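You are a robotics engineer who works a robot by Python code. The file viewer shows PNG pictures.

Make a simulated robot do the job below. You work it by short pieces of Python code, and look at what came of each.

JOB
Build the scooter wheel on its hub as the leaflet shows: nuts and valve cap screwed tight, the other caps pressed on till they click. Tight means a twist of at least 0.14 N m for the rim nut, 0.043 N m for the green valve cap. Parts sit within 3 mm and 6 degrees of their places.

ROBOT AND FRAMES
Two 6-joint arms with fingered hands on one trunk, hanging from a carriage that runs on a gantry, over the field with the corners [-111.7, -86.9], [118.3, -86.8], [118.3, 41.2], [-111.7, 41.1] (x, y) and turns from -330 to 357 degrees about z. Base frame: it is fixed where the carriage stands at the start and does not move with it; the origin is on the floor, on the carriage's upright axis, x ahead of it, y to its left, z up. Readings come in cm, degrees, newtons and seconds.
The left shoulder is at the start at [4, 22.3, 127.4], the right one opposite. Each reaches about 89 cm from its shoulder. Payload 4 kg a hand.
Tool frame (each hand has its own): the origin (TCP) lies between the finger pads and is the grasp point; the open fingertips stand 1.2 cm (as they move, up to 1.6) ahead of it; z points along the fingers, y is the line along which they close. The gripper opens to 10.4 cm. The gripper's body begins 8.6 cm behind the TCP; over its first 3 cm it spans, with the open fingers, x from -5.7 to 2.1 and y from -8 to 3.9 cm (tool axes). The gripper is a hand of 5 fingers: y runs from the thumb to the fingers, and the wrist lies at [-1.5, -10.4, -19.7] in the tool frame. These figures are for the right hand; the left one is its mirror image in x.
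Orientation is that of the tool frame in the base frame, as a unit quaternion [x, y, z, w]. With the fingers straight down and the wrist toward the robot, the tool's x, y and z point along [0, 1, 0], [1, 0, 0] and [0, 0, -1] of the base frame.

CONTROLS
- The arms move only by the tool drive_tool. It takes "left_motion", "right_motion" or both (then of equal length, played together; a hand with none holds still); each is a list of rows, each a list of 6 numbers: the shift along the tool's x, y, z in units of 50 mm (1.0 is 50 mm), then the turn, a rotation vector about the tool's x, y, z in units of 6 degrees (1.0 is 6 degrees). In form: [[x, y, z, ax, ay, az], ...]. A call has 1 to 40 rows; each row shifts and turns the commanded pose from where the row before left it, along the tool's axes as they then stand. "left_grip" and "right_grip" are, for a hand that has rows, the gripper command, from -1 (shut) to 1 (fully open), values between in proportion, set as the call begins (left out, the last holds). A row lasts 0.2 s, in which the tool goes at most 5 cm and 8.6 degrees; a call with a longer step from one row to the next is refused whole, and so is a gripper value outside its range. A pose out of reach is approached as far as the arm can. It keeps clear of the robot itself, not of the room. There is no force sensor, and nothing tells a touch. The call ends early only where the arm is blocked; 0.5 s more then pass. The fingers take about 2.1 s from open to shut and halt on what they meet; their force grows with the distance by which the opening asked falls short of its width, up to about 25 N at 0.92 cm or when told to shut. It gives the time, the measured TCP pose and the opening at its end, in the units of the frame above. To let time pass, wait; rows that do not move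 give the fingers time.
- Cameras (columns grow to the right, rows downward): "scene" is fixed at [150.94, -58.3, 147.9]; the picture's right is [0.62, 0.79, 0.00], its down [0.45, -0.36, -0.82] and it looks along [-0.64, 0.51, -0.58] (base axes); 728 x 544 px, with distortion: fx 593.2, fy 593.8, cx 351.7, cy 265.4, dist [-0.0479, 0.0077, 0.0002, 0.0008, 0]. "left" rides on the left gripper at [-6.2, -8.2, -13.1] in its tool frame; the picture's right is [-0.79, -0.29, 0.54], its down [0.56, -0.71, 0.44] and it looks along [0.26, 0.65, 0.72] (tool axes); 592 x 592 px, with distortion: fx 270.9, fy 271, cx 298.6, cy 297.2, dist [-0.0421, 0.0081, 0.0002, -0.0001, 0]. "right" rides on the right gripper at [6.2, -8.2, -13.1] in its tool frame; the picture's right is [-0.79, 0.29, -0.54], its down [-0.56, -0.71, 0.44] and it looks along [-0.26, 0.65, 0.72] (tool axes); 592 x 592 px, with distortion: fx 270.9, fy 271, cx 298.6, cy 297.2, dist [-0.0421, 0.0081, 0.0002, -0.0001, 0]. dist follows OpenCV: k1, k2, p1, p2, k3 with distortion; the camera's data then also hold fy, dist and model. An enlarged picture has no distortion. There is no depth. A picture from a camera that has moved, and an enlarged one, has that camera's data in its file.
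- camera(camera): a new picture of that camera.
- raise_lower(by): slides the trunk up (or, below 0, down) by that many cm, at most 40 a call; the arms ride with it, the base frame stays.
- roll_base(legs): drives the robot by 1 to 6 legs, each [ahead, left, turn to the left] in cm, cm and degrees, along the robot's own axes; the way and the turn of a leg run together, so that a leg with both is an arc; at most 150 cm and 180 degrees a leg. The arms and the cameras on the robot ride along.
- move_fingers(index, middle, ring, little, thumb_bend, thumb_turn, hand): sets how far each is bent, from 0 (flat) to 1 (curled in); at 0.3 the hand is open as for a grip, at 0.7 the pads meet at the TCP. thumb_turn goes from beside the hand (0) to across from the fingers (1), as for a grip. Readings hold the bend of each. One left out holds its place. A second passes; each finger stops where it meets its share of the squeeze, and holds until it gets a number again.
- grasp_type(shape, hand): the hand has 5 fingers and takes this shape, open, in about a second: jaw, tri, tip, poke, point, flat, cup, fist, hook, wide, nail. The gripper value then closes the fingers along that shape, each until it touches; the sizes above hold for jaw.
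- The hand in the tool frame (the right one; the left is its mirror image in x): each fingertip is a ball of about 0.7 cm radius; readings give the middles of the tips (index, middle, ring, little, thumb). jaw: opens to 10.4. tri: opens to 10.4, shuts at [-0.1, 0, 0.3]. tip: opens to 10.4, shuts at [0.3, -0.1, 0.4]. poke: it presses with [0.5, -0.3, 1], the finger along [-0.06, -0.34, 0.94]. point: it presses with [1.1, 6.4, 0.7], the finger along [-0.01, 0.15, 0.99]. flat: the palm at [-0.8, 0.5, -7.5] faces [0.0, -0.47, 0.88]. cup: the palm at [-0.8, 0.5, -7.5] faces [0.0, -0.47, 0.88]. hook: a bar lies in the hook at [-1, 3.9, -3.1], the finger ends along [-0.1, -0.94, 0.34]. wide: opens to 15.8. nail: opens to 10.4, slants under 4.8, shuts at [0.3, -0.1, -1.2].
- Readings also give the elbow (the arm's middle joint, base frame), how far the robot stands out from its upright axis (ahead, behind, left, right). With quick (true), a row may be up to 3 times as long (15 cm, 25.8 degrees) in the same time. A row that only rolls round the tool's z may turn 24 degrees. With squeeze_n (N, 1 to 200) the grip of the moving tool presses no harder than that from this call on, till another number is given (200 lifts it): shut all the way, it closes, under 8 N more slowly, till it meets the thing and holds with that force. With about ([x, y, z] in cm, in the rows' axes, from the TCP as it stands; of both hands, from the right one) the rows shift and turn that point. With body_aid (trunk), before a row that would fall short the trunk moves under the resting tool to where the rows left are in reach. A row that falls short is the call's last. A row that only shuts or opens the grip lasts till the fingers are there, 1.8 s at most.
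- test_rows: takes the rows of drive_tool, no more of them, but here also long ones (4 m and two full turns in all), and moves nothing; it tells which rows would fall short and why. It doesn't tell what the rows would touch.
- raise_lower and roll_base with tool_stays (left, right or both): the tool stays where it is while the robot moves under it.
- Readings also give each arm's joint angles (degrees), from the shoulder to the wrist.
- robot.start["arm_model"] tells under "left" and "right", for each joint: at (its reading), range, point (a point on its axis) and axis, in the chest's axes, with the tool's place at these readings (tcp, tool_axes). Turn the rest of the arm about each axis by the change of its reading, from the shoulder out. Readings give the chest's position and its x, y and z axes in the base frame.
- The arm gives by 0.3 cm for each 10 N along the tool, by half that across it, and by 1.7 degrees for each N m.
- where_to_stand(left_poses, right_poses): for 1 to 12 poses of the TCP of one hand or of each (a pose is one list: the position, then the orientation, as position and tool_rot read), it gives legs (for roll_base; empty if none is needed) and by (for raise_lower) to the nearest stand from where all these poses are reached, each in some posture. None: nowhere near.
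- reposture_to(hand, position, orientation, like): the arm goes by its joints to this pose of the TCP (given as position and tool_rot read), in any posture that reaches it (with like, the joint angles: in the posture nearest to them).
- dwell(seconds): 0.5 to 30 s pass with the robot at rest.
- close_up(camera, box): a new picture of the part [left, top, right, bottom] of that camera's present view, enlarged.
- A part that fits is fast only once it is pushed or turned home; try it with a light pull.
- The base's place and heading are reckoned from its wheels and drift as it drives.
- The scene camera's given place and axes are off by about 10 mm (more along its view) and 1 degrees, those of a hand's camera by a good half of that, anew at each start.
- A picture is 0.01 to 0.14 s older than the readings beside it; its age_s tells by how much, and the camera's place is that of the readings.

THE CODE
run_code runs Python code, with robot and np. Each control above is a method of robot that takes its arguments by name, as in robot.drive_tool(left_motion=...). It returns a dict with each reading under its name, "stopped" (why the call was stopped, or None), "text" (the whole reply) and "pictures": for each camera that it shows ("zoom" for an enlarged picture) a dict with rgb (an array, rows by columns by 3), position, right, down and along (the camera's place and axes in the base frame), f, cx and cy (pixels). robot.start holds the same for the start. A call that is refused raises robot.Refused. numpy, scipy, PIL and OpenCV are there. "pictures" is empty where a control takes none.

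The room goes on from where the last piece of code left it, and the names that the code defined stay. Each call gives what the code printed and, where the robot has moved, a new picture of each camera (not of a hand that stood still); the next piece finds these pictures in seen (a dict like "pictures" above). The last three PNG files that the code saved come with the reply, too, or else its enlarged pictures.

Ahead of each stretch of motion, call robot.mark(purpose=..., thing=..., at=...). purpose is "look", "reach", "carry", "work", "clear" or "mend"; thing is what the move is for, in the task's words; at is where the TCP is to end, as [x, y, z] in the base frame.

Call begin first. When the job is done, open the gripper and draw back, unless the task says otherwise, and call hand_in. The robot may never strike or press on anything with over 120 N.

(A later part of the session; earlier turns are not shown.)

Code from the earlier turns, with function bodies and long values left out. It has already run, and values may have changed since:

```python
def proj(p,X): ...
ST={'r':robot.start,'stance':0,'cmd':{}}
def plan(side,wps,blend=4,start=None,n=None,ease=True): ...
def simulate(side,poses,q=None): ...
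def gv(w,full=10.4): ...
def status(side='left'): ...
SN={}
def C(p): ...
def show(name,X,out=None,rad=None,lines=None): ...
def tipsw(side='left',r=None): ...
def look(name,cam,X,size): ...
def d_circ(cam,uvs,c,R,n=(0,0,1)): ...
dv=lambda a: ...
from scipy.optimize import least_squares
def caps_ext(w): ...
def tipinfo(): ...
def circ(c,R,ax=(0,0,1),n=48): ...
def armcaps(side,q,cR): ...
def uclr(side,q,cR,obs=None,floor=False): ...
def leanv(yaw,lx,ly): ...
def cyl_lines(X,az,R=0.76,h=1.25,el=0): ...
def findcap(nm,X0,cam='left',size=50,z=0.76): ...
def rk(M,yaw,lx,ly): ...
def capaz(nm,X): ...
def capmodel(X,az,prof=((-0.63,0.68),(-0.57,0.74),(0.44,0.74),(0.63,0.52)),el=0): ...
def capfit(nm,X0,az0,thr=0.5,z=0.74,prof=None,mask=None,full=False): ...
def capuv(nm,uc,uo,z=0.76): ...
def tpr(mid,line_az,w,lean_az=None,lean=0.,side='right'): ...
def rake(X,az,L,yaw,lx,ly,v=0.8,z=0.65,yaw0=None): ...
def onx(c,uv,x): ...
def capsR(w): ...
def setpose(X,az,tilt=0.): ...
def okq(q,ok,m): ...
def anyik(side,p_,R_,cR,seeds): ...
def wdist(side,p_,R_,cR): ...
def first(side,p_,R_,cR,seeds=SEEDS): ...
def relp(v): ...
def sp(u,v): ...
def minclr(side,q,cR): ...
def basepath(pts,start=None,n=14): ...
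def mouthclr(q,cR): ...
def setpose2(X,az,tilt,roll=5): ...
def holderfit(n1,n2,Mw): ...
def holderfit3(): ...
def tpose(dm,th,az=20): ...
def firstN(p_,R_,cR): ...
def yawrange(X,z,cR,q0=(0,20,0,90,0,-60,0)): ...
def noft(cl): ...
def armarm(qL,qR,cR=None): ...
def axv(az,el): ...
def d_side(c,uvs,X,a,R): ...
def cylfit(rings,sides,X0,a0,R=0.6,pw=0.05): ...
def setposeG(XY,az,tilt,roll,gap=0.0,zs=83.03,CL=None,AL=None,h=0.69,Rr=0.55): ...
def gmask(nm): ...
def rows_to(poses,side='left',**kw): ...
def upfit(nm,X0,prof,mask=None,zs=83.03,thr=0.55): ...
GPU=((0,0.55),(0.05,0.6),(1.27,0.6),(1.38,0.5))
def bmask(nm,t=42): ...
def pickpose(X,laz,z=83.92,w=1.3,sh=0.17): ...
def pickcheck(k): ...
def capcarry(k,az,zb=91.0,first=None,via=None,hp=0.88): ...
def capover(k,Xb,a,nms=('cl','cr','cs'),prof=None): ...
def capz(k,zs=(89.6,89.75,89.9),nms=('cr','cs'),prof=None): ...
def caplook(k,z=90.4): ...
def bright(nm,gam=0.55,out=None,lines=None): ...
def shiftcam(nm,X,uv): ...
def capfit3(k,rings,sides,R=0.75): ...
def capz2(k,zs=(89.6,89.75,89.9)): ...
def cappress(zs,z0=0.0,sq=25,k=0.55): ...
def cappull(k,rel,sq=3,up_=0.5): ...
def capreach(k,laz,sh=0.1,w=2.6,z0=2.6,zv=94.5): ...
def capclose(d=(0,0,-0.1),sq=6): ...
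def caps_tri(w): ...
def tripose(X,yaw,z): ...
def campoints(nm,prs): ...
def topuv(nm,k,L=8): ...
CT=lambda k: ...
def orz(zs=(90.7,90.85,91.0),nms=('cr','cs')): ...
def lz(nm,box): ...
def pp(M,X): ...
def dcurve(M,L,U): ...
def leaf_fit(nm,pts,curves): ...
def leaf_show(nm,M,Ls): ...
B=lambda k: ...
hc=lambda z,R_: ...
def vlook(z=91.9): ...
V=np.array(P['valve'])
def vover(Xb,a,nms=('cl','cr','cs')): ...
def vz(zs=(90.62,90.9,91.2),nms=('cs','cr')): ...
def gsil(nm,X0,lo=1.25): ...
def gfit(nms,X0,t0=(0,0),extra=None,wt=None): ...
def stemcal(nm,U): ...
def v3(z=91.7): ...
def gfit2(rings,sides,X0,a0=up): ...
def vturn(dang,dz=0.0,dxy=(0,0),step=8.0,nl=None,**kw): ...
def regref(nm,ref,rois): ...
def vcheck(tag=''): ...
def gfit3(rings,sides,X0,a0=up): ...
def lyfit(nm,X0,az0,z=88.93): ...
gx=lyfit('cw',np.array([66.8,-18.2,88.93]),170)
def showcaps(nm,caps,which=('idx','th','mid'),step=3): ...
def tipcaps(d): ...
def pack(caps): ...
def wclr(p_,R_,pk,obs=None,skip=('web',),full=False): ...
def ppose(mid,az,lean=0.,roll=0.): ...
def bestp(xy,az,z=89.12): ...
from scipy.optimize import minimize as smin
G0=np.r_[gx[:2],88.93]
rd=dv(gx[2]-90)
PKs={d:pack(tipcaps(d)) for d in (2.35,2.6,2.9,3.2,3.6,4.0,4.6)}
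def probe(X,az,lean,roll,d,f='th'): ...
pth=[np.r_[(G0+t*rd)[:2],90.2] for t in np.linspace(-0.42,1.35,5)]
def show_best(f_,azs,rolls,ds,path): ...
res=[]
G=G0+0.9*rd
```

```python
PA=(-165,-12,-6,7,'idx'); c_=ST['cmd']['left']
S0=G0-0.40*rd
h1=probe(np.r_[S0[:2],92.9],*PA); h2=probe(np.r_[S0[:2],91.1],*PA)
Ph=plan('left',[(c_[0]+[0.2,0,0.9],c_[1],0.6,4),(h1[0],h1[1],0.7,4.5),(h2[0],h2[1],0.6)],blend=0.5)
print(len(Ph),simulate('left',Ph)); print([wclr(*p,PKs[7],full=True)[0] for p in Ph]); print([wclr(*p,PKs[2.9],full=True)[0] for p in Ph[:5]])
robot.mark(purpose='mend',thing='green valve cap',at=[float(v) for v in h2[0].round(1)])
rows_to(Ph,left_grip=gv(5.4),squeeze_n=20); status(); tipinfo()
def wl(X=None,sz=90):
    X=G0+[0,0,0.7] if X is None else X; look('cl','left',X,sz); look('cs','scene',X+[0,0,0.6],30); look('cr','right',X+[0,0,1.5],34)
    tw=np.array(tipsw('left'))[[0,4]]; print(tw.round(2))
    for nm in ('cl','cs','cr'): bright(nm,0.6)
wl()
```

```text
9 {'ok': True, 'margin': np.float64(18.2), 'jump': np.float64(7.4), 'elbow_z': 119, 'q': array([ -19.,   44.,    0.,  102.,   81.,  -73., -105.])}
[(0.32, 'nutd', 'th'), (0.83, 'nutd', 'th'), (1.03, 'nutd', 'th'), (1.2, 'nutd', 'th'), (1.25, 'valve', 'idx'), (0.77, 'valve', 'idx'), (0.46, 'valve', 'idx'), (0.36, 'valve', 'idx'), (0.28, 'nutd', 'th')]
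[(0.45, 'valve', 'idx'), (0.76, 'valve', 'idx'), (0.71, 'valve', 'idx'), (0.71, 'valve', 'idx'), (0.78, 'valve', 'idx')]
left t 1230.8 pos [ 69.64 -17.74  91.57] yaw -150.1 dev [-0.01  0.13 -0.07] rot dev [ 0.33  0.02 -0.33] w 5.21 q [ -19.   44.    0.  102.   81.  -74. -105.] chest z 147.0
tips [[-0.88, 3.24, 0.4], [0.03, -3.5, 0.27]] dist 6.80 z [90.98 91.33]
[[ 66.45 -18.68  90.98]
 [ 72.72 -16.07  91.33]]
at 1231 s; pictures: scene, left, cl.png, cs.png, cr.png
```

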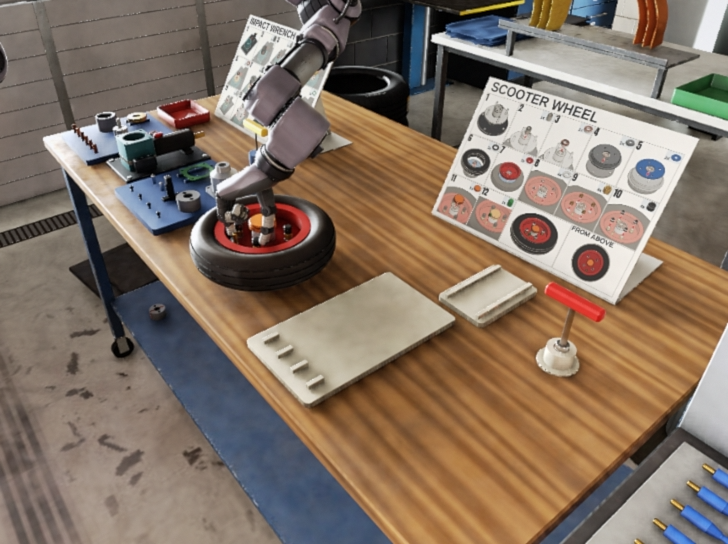

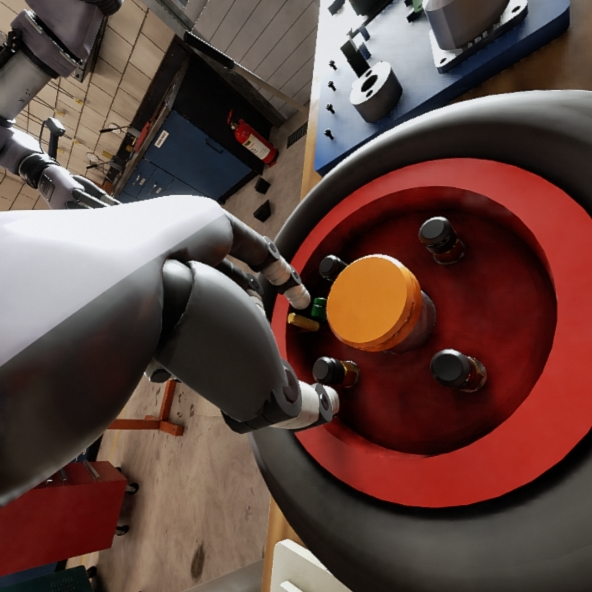

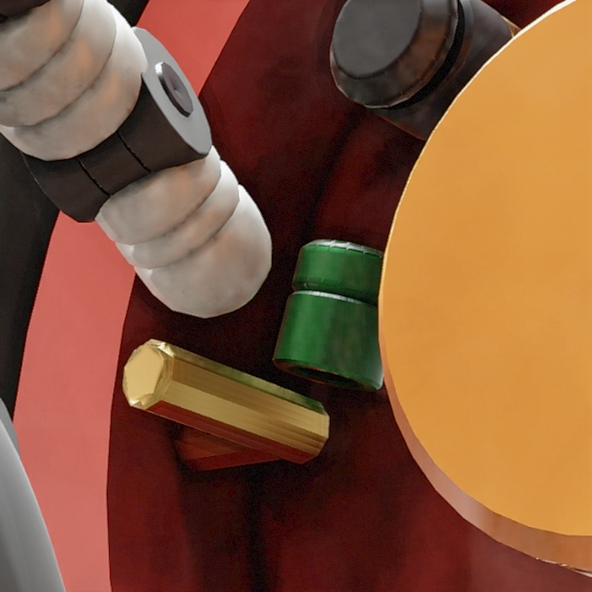

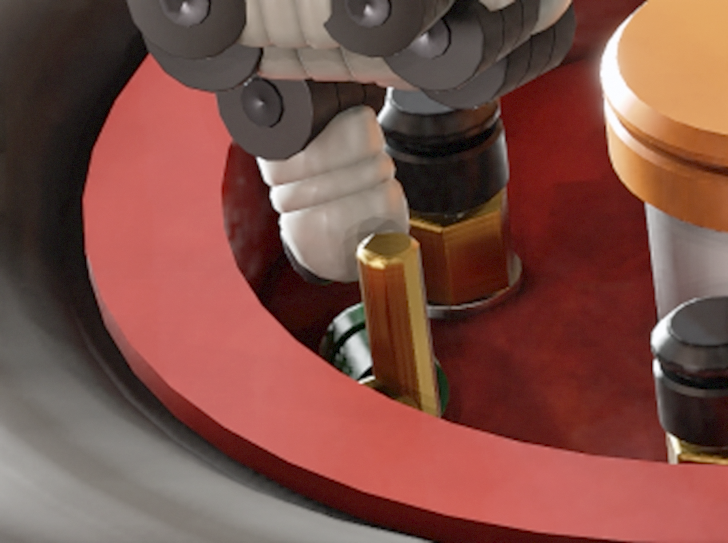

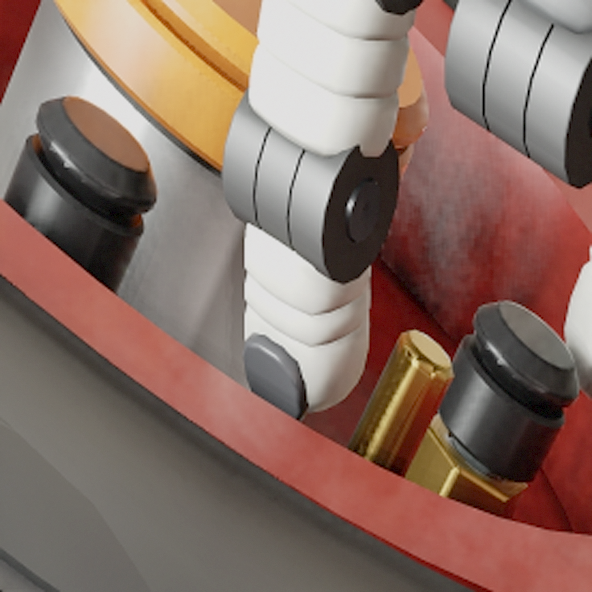

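```python
def tri3(obs,X0):
    s=least_squares(lambda X:np.concatenate([proj(C(SN[nm]),X)[0]-np.array(u,float) for nm,u in obs]),X0); print(s.x.round(2),s.fun.round(1)); return s.x
campoints('cl',[(V,(146,375)),(CT('stud_a'),(381,27))]); campoints('cr',[(V,(430,353)),(CT('stud_d'),(535,338)),(CT('stud_a'),(108,136))]); campoints('cs',[(V,(389,245)),(CT('stud_d'),(712,320))])
Tf=tri3([('cl',(205,252)),('cs',(347,222)),('cr',(308,354))],np.array([66.45,-18.7,90.9]))
gx2=lyfit('cl',G0,163)
for nm in ('cl','cs','cr'): show(nm,[Tf],rad=0.7,out=nm+'o',lines=[circ(G0+(h-0.69)*dv(gx[2]),R_,dv(gx[2])) for h,R_ in GPU[1:]])
```

```text
cl shift [-1.1  2.6] [[0.4, 1.2], [-0.4, -1.2]]
cr shift [18.  15.2] [[0.5, 1.8], [-1.3, -1.8], [0.9, -0.0]]
cs shift [-2.  1.] [[1.7, 1.5], [-1.7, -1.5]]
[ 66.38 -18.75  90.92] [ 0.8  1.4 -3.2  6.7 -0.4 -6.4]
cl [ 66.45 -18.62 166.29] res 5.2
at 1231 s; pictures: clo.png, cso.png, cro.png
```

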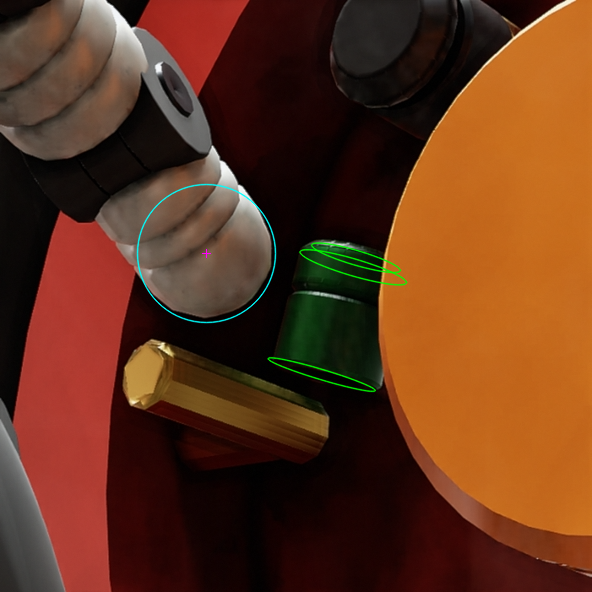

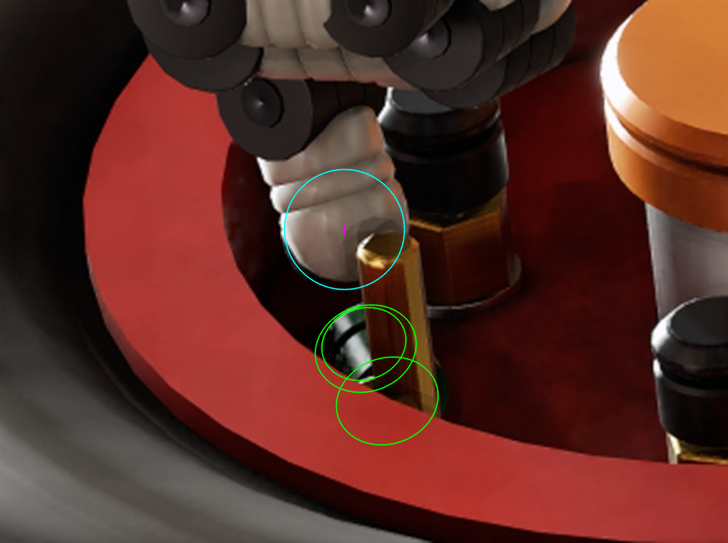

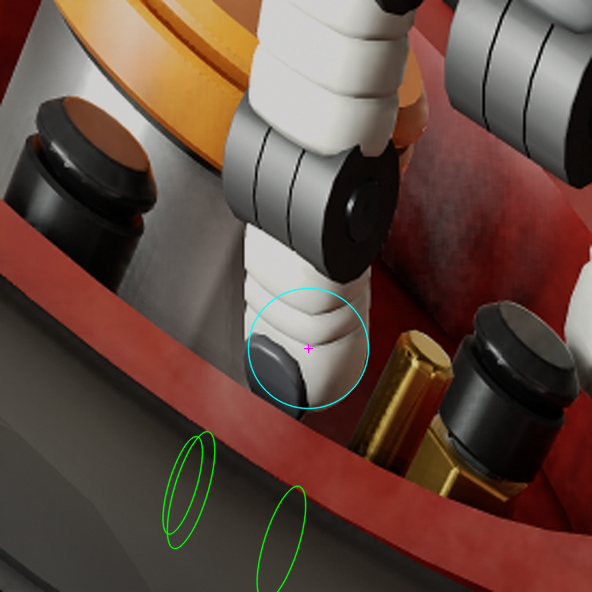

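```python
G0=np.array([66.5,-18.61,88.93]); rd=dv(75); c_=ST['cmd']['left']
rows_to([(c_[0]+d,c_[1]) for d in (np.array([-0.03,-0.18,-0.25]),np.array([-0.04,-0.26,-0.55]),np.array([-0.04,-0.26,-0.75]),np.array([-0.04,-0.26,-0.88]))]); status(); tipinfo(); wl()
```

```text
left t 1231.8 pos [ 69.66 -18.22  90.75] yaw -150.0 dev [ 0.05 -0.09 -0.01] rot dev [ 0.22  0.08 -0.24] w 5.28 q [ -17.   42.    0.  100.   79.  -75. -106.] chest z 147.01
tips [[-0.88, 3.35, 0.38], [0.03, -3.5, 0.27]] dist 6.91 z [90.18 90.5 ]
[[ 66.37 -19.22  90.18]
 [ 72.73 -16.54  90.5 ]]
at 1232 s; pictures: scene, left, cl.png, cs.png, cr.png
```

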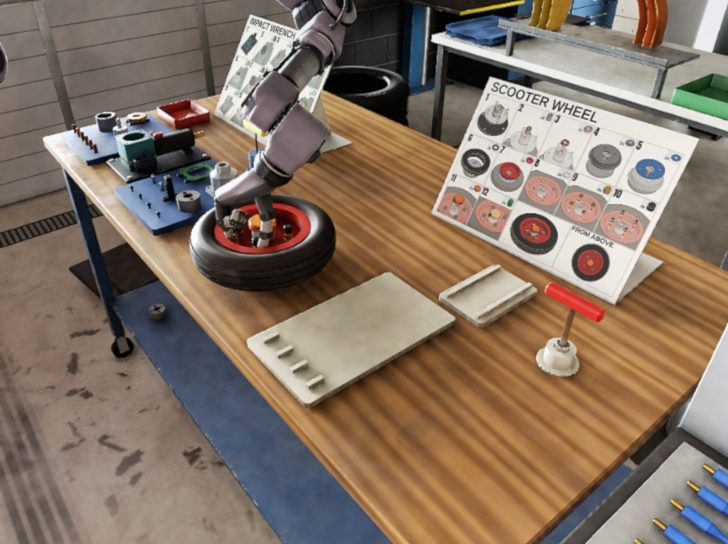

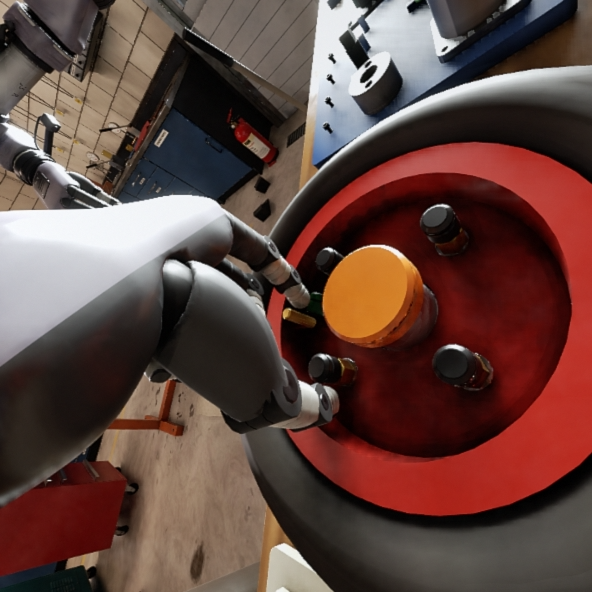

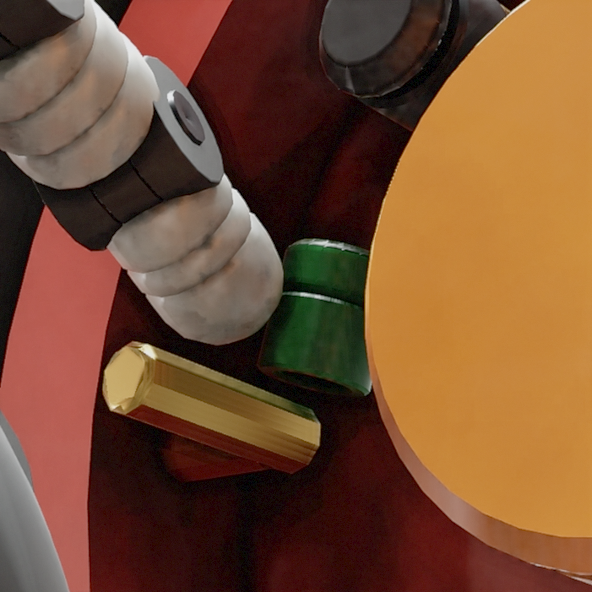

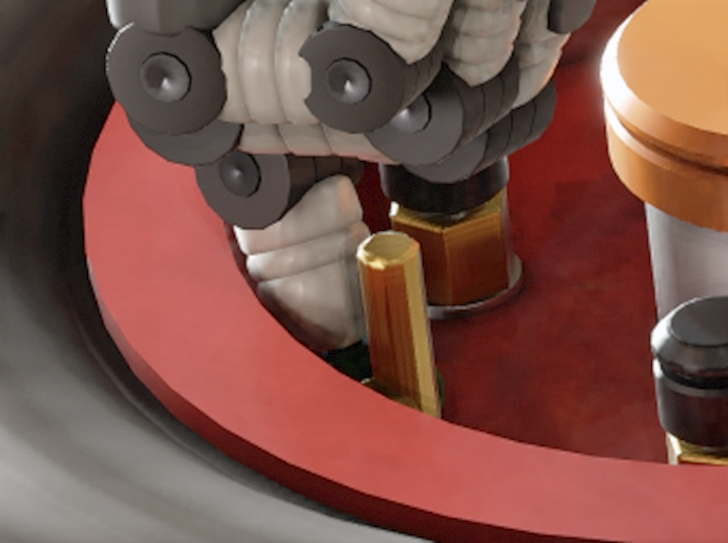

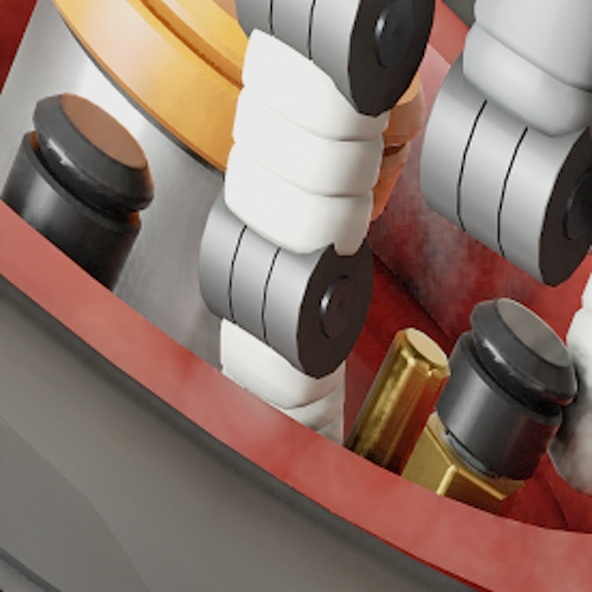

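```python
c_=ST['cmd']['left']; tt=np.linspace(0,1,7)[1:]
Pd=[(c_[0]+1.3*t*rd+[0,0,-0.02+0.03*np.sin(np.pi*t)],c_[1]) for t in tt]; print([wclr(*p,PKs[7],full=True)[0] for p in Pd])
rows_to(Pd); status(); tipinfo(); wl(G0+[0.15,0.5,0.7])
```

```text
[(0.17, 'rlip', 'idx'), (0.28, 'valve', 'idx'), (0.24, 'valve', 'idx'), (0.24, 'valve', 'idx'), (0.28, 'valve', 'idx'), (0.34, 'valveh', 'idx')]
left t 1233.5 pos [ 69.94 -16.86  90.95] yaw -150.0 dev [-0.01  0.02  0.21] rot dev [-0.    0.61 -0.31] w 5.32 q [ -19.   44.    0.  100.   82.  -73. -107.] chest z 147.0
tips [[-0.77, 3.18, 0.37], [0.03, -3.5, 0.27]] dist 6.73 z [90.45 90.67]
[[ 66.84 -17.87  90.45]
 [ 73.01 -15.19  90.67]]
at 1233 s; pictures: scene, left, cl.png, cs.png, cr.png
```

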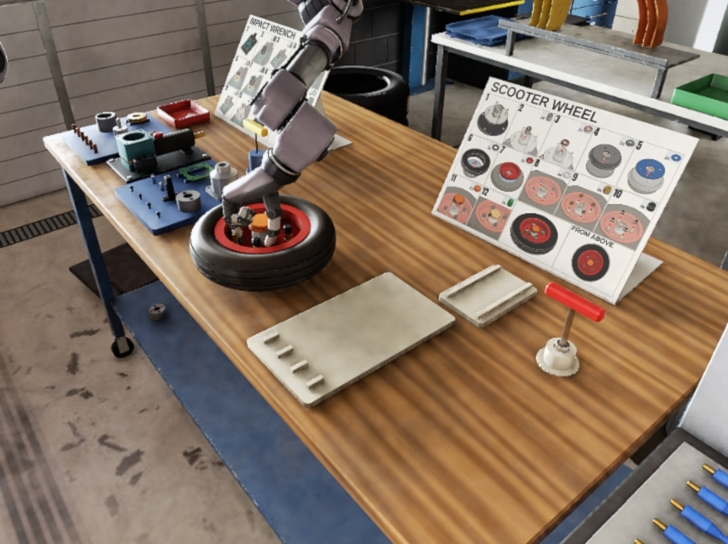

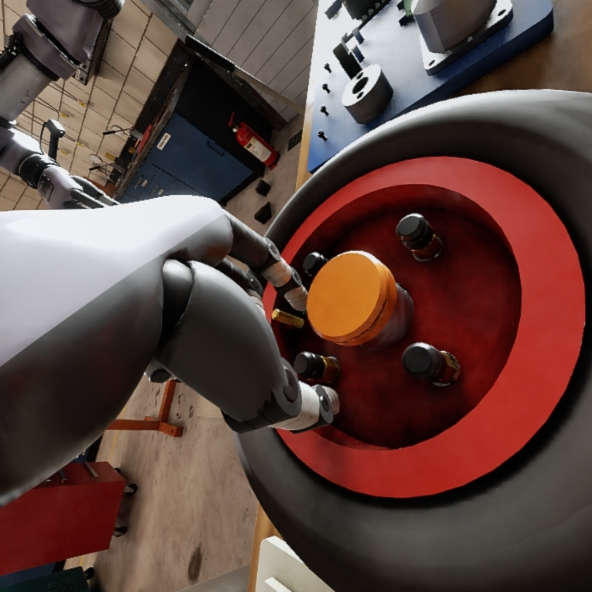

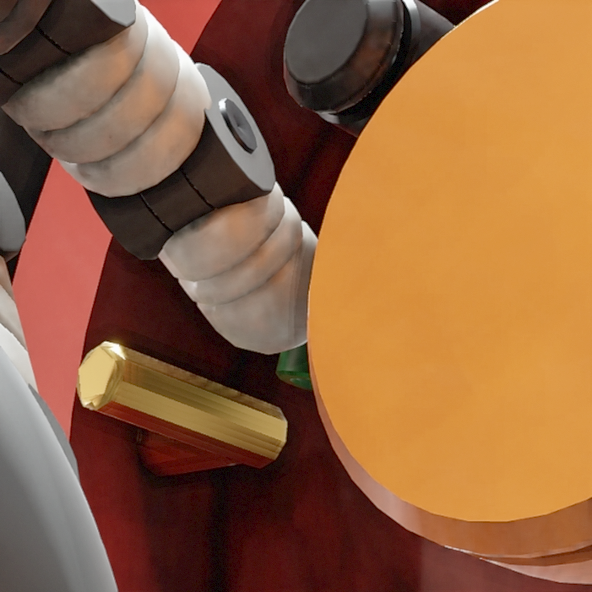

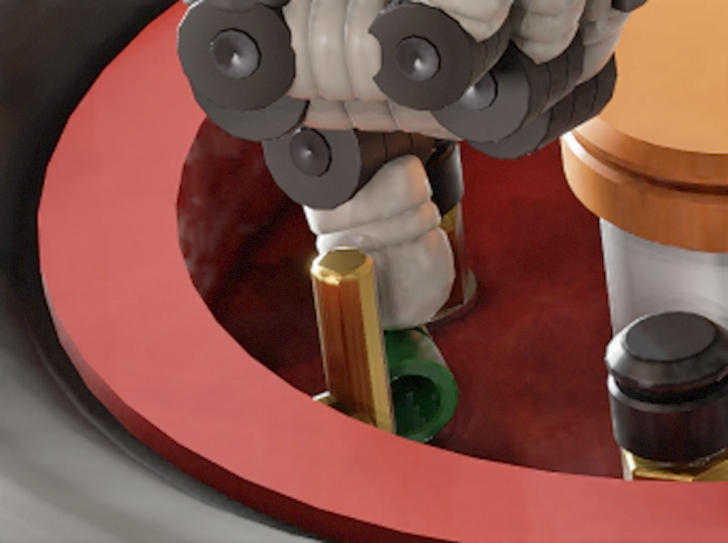

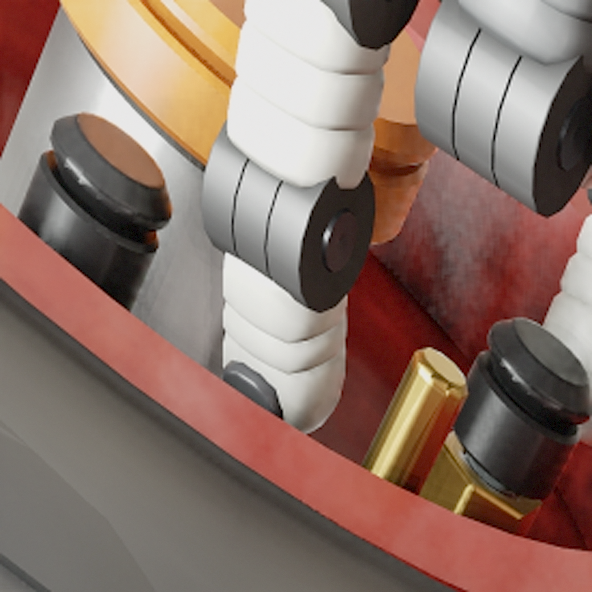

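```python
campoints('cs',[(V,(342,261)),(CT('stud_d'),(672,335))]); campoints('cl',[(V,(99,376)),(CT('stud_a'),(332,35))]); campoints('cr',[(V,(441,369)),(CT('stud_d'),(548,354)),(CT('stud_a'),(122,152))])
def lyfit2(rings,sides,X0,az0,z=88.93):
    def ge(v): a_=dv(v[2]); return np.r_[v[:2],z]-0.69*a_,a_
    def res(v):
        Xb,a_=ge(v); r=[d_circ(C(SN[nm]),np.array(U,float),Xb+h*a_,Rr,a_) for nm,(h,Rr),U in rings]+[d_side(C(SN[nm]),U,Xb,a_,0.6) for nm,U in sides]
        return np.r_[np.concatenate(r),(v[2]-az0)*0.2]
    s=least_squares(res,np.r_[X0[:2],az0],loss='soft_l1',f_scale=2,x_scale=[.1,.1,5]); print(s.x.round(2),s.fun.round(0)); Xb,a_=ge(s.x)
    for nm in {r_[0] for r_ in rings}|{s_[0] for s_ in sides}:
        bright(nm,0.6,out=nm+'o',lines=[circ(Xb+h*a_,R_,a_) for h,R_ in GPU[1:3]]+[circ(Xb,0.385,a_)])
    return s.x
g2=lyfit2([('cs',(0.03,0.59),[(457,400),(448,425),(425,442),(450,372)]),('cs',(0,0.385),[(440,405),(430,382),(410,375),(430,425),(405,434)]),('cl',(0.03,0.59),[(278,376),(290,384),(310,390)])],[('cs',[(428,335),(445,360)]),('cl',[(281,355)])],G0+0.7*rd,165)
Tf=tri3([('cl',(266,288)),('cs',(395,273)),('cr',(286,373))],np.array([66.7,-17.8,90.2])); print((Tf[:2]-g2[:2])@rd[:2],(g2[:2]-G0[:2])@rd[:2])
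```

```text
cs shift [-0.1  1.2] [[-1.8, 2.0], [1.8, -2.0]]
cl shift [-10.6   8.4] [[-0.4, 1.6], [0.4, -1.6]]
cr shift [17.8 11.6] [[-1.3, 2.0], [-1.1, -1.6], [2.4, -0.5]]
[ 66.69 -17.94 166.04] [-0.  1.  1.  2. -1. -1.  1.  2.  1. -0.  0. -1. -1.  1.  1.  0.]
[ 66.72 -17.8   90.3 ] [ 1.9  2.  -3.1  1.   0.1 -2.7]
0.13612720719036628 0.7017197562933576
at 1233 s; pictures: clo.png, cso.png
```

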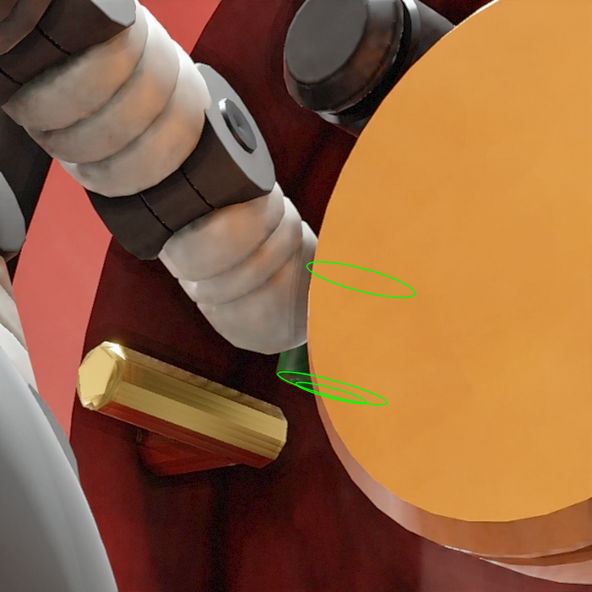

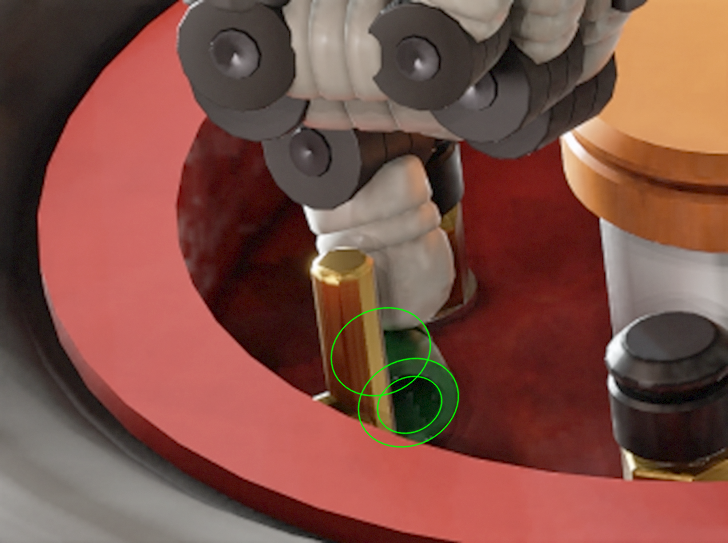

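```python
c_=ST['cmd']['left']
Pd=[(c_[0]+s*rd+[0,0,z],c_[1]) for s,z in ((0.2,0.05),(0.4,0.09),(0.42,0.3),(0.38,0.9),(0.2,1.7),(0.0,2.0))]
print([wclr(*p,PKs[7],full=True)[0] for p in Pd])
G1=G0+0.92*rd
hv=ppose(np.r_[G1[:2],92.4],-179,4,1)
Pe=plan('left',[(hv[0],hv[1],0.75,5)],start=Pd[-1]); print(len(Pe),simulate('left',Pd+Pe))
for d in (7,4.6,2.9): print(d,[wclr(*p,PKs[d],full=True)[0] for p in Pe])
rows_to(Pd); rows_to(Pe,left_grip=gv(1.35)); status(); tipinfo(); wl(G1+[0,0,1.0])
```

```text
[(0.43, 'valve', 'idx'), (0.54, 'nuta', 'idx'), (0.55, 'valve', 'idx'), (0.53, 'valve', 'idx'), (0.52, 'valve', 'idx'), (0.58, 'valve', 'idx')]
6 {'ok': True, 'margin': np.float64(8.6), 'jump': np.float64(7.5), 'elbow_z': 118, 'q': array([  -6.,   32.,    0.,   98.,   68., -106., -101.])}
7 [(0.83, 'valve', 'idx'), (0.77, 'nutd', 'th'), (0.6, 'nutd', 'th'), (0.56, 'nutd', 'th'), (0.51, 'nutd', 'th'), (0.5, 'nutd', 'th')]
4.6 [(0.6, 'valve', 'idx'), (0.64, 'nutd', 'th'), (0.61, 'nutd', 'th'), (0.65, 'nutd', 'th'), (0.86, 'nuta', 'idx'), (0.91, 'nuta', 'idx')]
2.9 [(0.66, 'nutd', 'th'), (0.64, 'nutd', 'th'), (0.75, 'nutd', 'th'), (1.05, 'orange', 'th'), (0.79, 'valve', 'th'), (0.59, 'valve', 'th')]
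left t 1236.7 pos [ 66.78 -17.9   92.74] yaw -162.9 dev [-0.02  0.13  0.03] rot dev [-0.01  0.24 -0.18] w 1.2 q [  -6.   32.    0.   98.   68. -107. -102.] chest z 147.0
tips [[-0.73, 1.32, 0.37], [-0.04, -1.54, 0.31]] dist 2.94 z [92.49 92.37]
[[ 65.28 -17.57  92.49]
 [ 68.22 -17.39  92.37]]
at 1237 s; pictures: scene, left, cl.png, cs.png, cr.png
```

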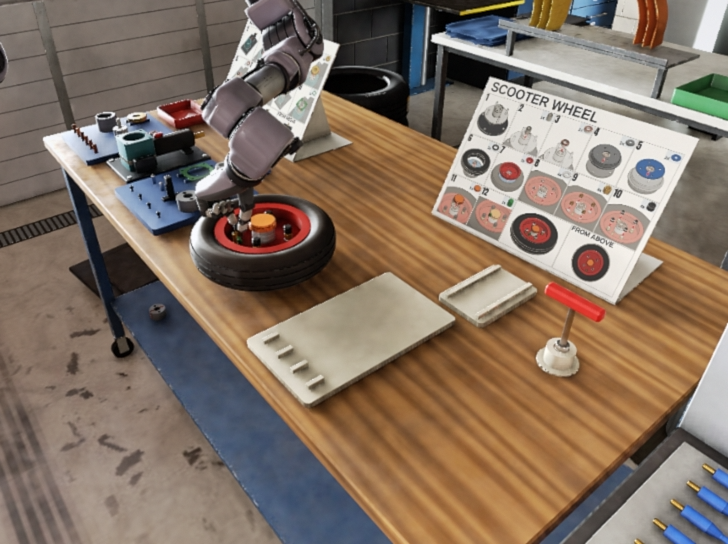

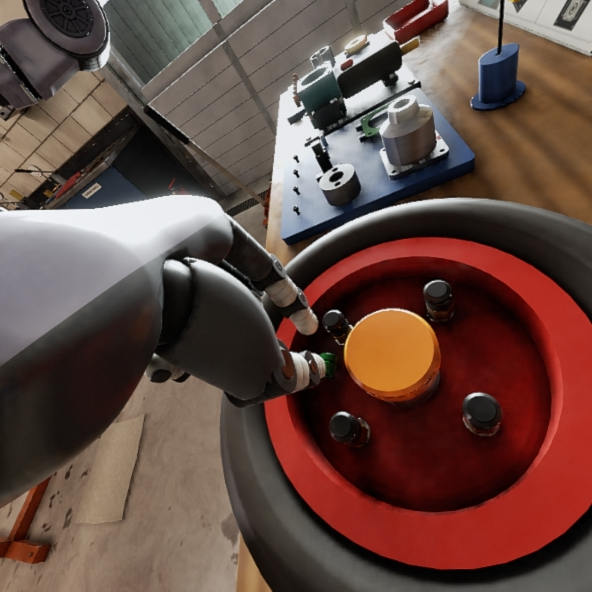

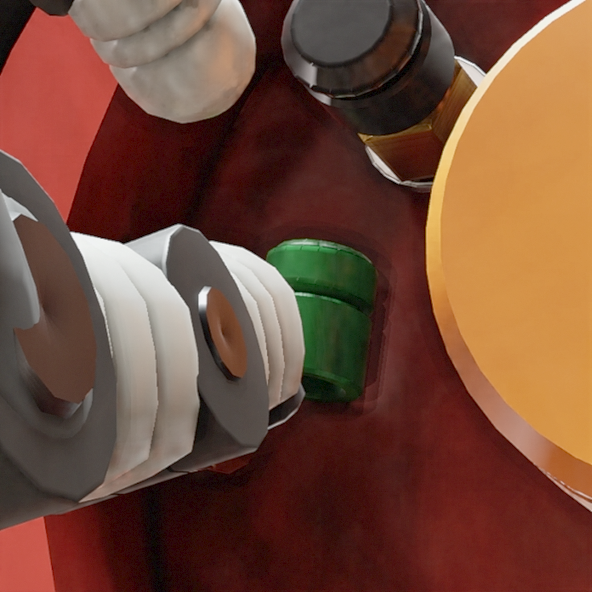

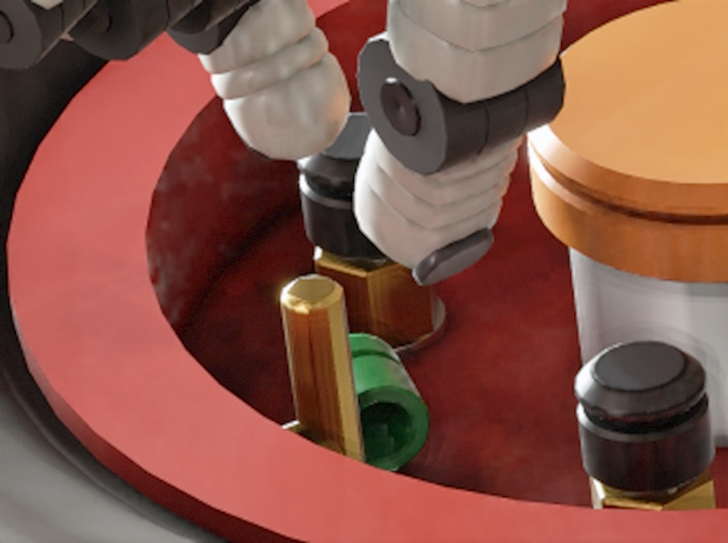

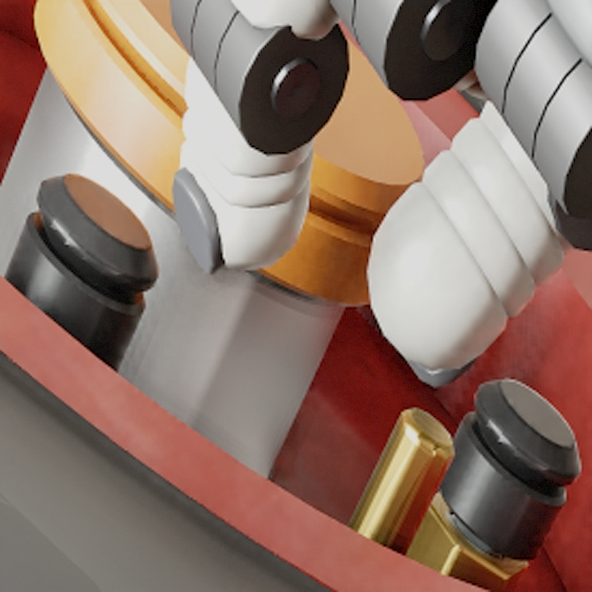

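```python
campoints('cs',[(V,(313,291)),(CT('stud_d'),(642,366))]); campoints('cl',[(CT('stud_a'),(340,18))]); campoints('cr',[(V,(430,430)),(CT('stud_d'),(536,415)),(CT('stud_a'),(110,213))])
g2=lyfit2([('cs',(0.03,0.59),[(428,425),(418,452),(395,470),(420,398)]),('cs',(0,0.385),[(410,432),(398,408),(378,402),(398,455)]),('cl',(0.03,0.59),[(362,394),(340,403),(310,398)]),('cl',(1.33,0.56),[(280,243),(320,240),(362,255)])],[('cs',[(395,352),(412,385)]),('cl',[(376,275),(365,380)])],G1,166)
Ti=tri3([('cl',(190,55)),('cs',(290,100)),('cr',(248,210))],np.array([65.3,-17.6,92.4])); Tt=tri3([('cs',(420,208)),('cr',(437,302))],np.array([68.2,-17.5,92.3]))
c_=ST['cmd']['left']; print('in tool (cmd)',(c_[1].T@(Ti-c_[0])).round(2),(c_[1].T@(Tt-c_[0])).round(2)); print('mid',((Ti+Tt)/2).round(2),'dist',np.linalg.norm(Ti-Tt).round(2))
showcaps('cs',tipcaps(2.9)); showcaps('cr',tipcaps(2.9))
```

```text
cs shift [1.  2.3] [[-1.3, 1.5], [1.3, -1.5]]
cl shift [-12.4  -7.8] [[0.0, 0.0]]
cr shift [16.9 19. ] [[-0.5, 1.7], [-1.5, -2.0], [2.1, 0.3]]
[ 66.68 -17.89 166.25] [-3. -2. -1.  1. -4. -2.  4. -0.  6.  6.  2. -2.  2.  1. -1. -2.  2.  5.  0.]
[ 65.25 -17.67  92.21] [-5.7  1.1  2.8 10.7 -4.  -8. ]
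[ 68.11 -17.61  92.17] [-1.1  4.5  0.1 -3.6]
in tool (cmd) [-0.76  1.35  0.61] [ 0.03 -1.39  0.48]
mid [ 66.68 -17.64  92.19] dist 2.86
at 1237 s; pictures: clo.png, cso.png, cro.png
```

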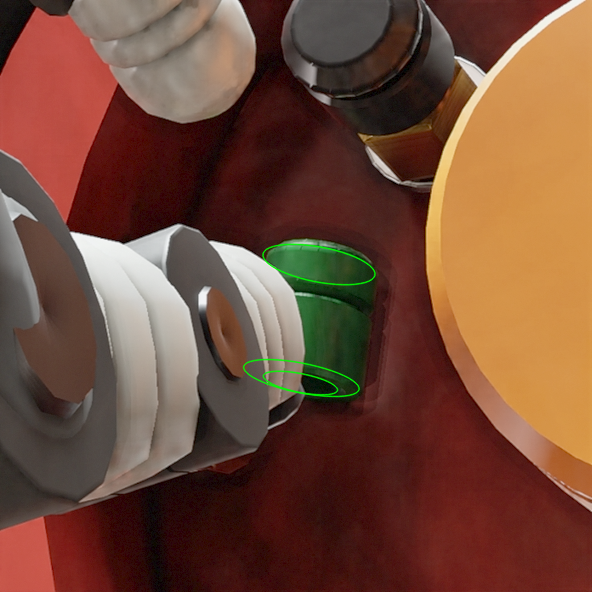

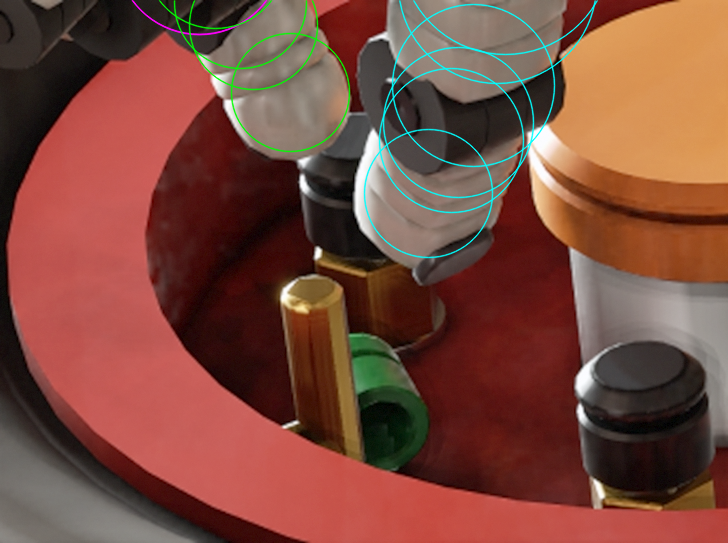

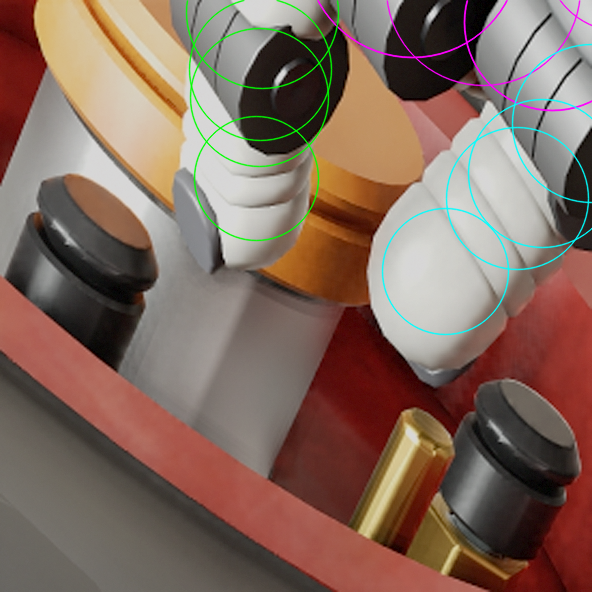

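```python
def tipcaps2(d):
    e=(d-2.86)/2
    idx=[((-0.76-0.06*e,1.35+e,0.58),0.67),((-0.82,2.4+0.65*e,-1.0+0.25*e),0.82),((-0.9,3.15+0.55*e,-3.45+0.1*e),1.0),((-1.2,3,-7.9),1.1)]
    th=[((0.03,-1.39-e,0.48),0.76),((0,-2.45-0.85*e,-1.5),0.92),((0,-3.7-0.45*e,-4.9),1.3),((0,-4.5,-8.9),1.4)]
    out=[c for c in caps_ext(1.2) if c[0] not in ('idx','th')]
    for nm,f in (('idx',idx),('th',th)):
        for (a_,ra),(b_,rb) in zip(f,f[1:]):
            for t in np.linspace(0,1,7): out.append((nm,np.array(a_)*(1-t)+np.array(b_)*t,ra*(1-t)+rb*t))
    return out
MIDR=np.array([-0.365,-0.02,0.53])
def ppose2(mid,az,lean=0,roll=0):
    _,R_=ppose(mid,az,lean,roll); return np.array(mid)-R_@MIDR,R_
G=np.r_[g2[:2],88.93]
for d in (2.9,3.05,3.2):
    PK=pack(tipcaps2(d))
    def f(v):
        X=np.r_[G[:2]+v[3:5],89.22]; return -wclr(*ppose2(X,*v[:3]),PK)+0.0008*v[2]**2+3*v[3]**2+3*v[4]**2+0.003*max(v[0]+179,0)**2
    x0=np.array([-180,3,0,0,0.]); b=smin(f,x0,method='Nelder-Mead',options=dict(initial_simplex=x0+np.r_[np.zeros((1,5)),np.diag([4,6,3,.1,.1])],maxfev=600)); v=b.x
    po=ppose2(np.r_[G[:2]+v[3:5],89.22],*v[:3]); print(d,v.round(2),wclr(*po,PK,full=True),simulate('left',[po])['margin'])
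    print('   ',[wclr(po[0]+[0,0,z],po[1],PK,full=True)[0] for z in (0.5,1,1.5,2,2.5,3)])
showcaps('cs',tipcaps2(2.86)); showcaps('cr',tipcaps2(2.86))
```

```text
2.9 [-175.66    0.67    0.49    0.05    0.08] [(0.13, 'valve', 'th'), (0.13, 'rlip', 'idx'), (0.13, 'nuta', 'idx'), (0.14, 'valveh', 'th')] 15.6
    [(0.13, 'valve', 'th'), (0.13, 'valve', 'th'), (0.13, 'valve', 'th'), (0.13, 'valve', 'th'), (0.16, 'valve', 'th'), (0.39, 'valve', 'th')]
3.05 [-176.29   -2.27    0.09    0.02    0.04] [(0.11, 'rlip', 'idx'), (0.11, 'valve', 'th'), (0.11, 'valveh', 'th'), (0.11, 'nuta', 'idx')] 18.2
    [(0.11, 'valve', 'th'), (0.11, 'valve', 'th'), (0.11, 'valve', 'th'), (0.11, 'valve', 'th'), (0.15, 'valve', 'th'), (0.39, 'valve', 'th')]
3.2 [-178.24    0.16    0.54    0.03    0.04] [(0.1, 'rlip', 'idx'), (0.1, 'nutd', 'th'), (0.1, 'valveh', 'th'), (0.1, 'nuta', 'idx')] 13.9
    [(0.1, 'valveh', 'th'), (0.1, 'nuta', 'idx'), (0.11, 'nuta', 'idx'), (0.12, 'valve', 'th'), (0.15, 'valve', 'th'), (0.38, 'valve', 'th')]
at 1237 s; pictures: cso.png, cro.png
```

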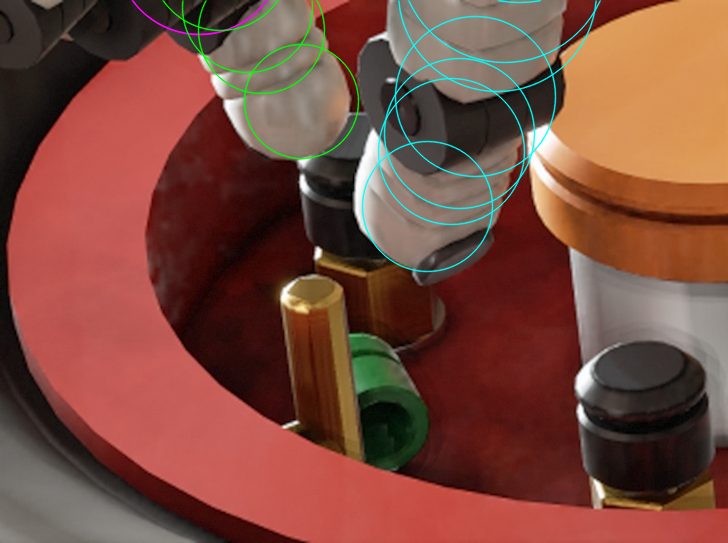

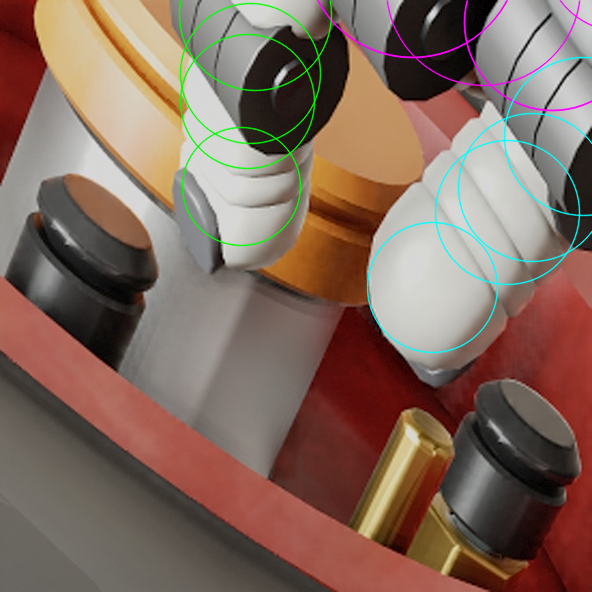

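```python
PK=pack(tipcaps2(3.2)); GM=np.array([66.71,-17.84])
Pq=plan('left',[ppose2(np.r_[GM,91.6],-179,1,0.5)+(0.4,2),ppose2(np.r_[GM,90.15],-179,1,0.5)+(0.35,2)],blend=0.2); print(len(Pq),[wclr(*p,PK,full=True)[0] for p in Pq])
rows_to(Pq,left_grip=gv(1.68)); status(); tipinfo(); wl(G+[0,0,0.8],80)
```

```text
7 [(0.36, 'valve', 'th'), (0.15, 'valve', 'th'), (0.12, 'valve', 'th'), (0.1, 'nuta', 'idx'), (0.08, 'nuta', 'idx'), (0.07, 'nuta', 'idx'), (0.07, 'nuta', 'idx')]
left t 1238.6 pos [ 66.9  -18.09  90.65] yaw -163.1 dev [ 0.07  0.11 -0.02] rot dev [ 0.14  0.03 -0.34] w 1.56 q [  -6.   31.    0.   95.   68. -103. -106.] chest z 147.0
tips [[-0.63, 1.49, 0.43], [-0.01, -1.67, 0.27]] dist 3.22 z [90.31 90.31]
[[ 65.27 -17.91  90.31]
 [ 68.48 -17.59  90.31]]
at 1239 s; pictures: scene, left, cl.png, cs.png, cr.png
```

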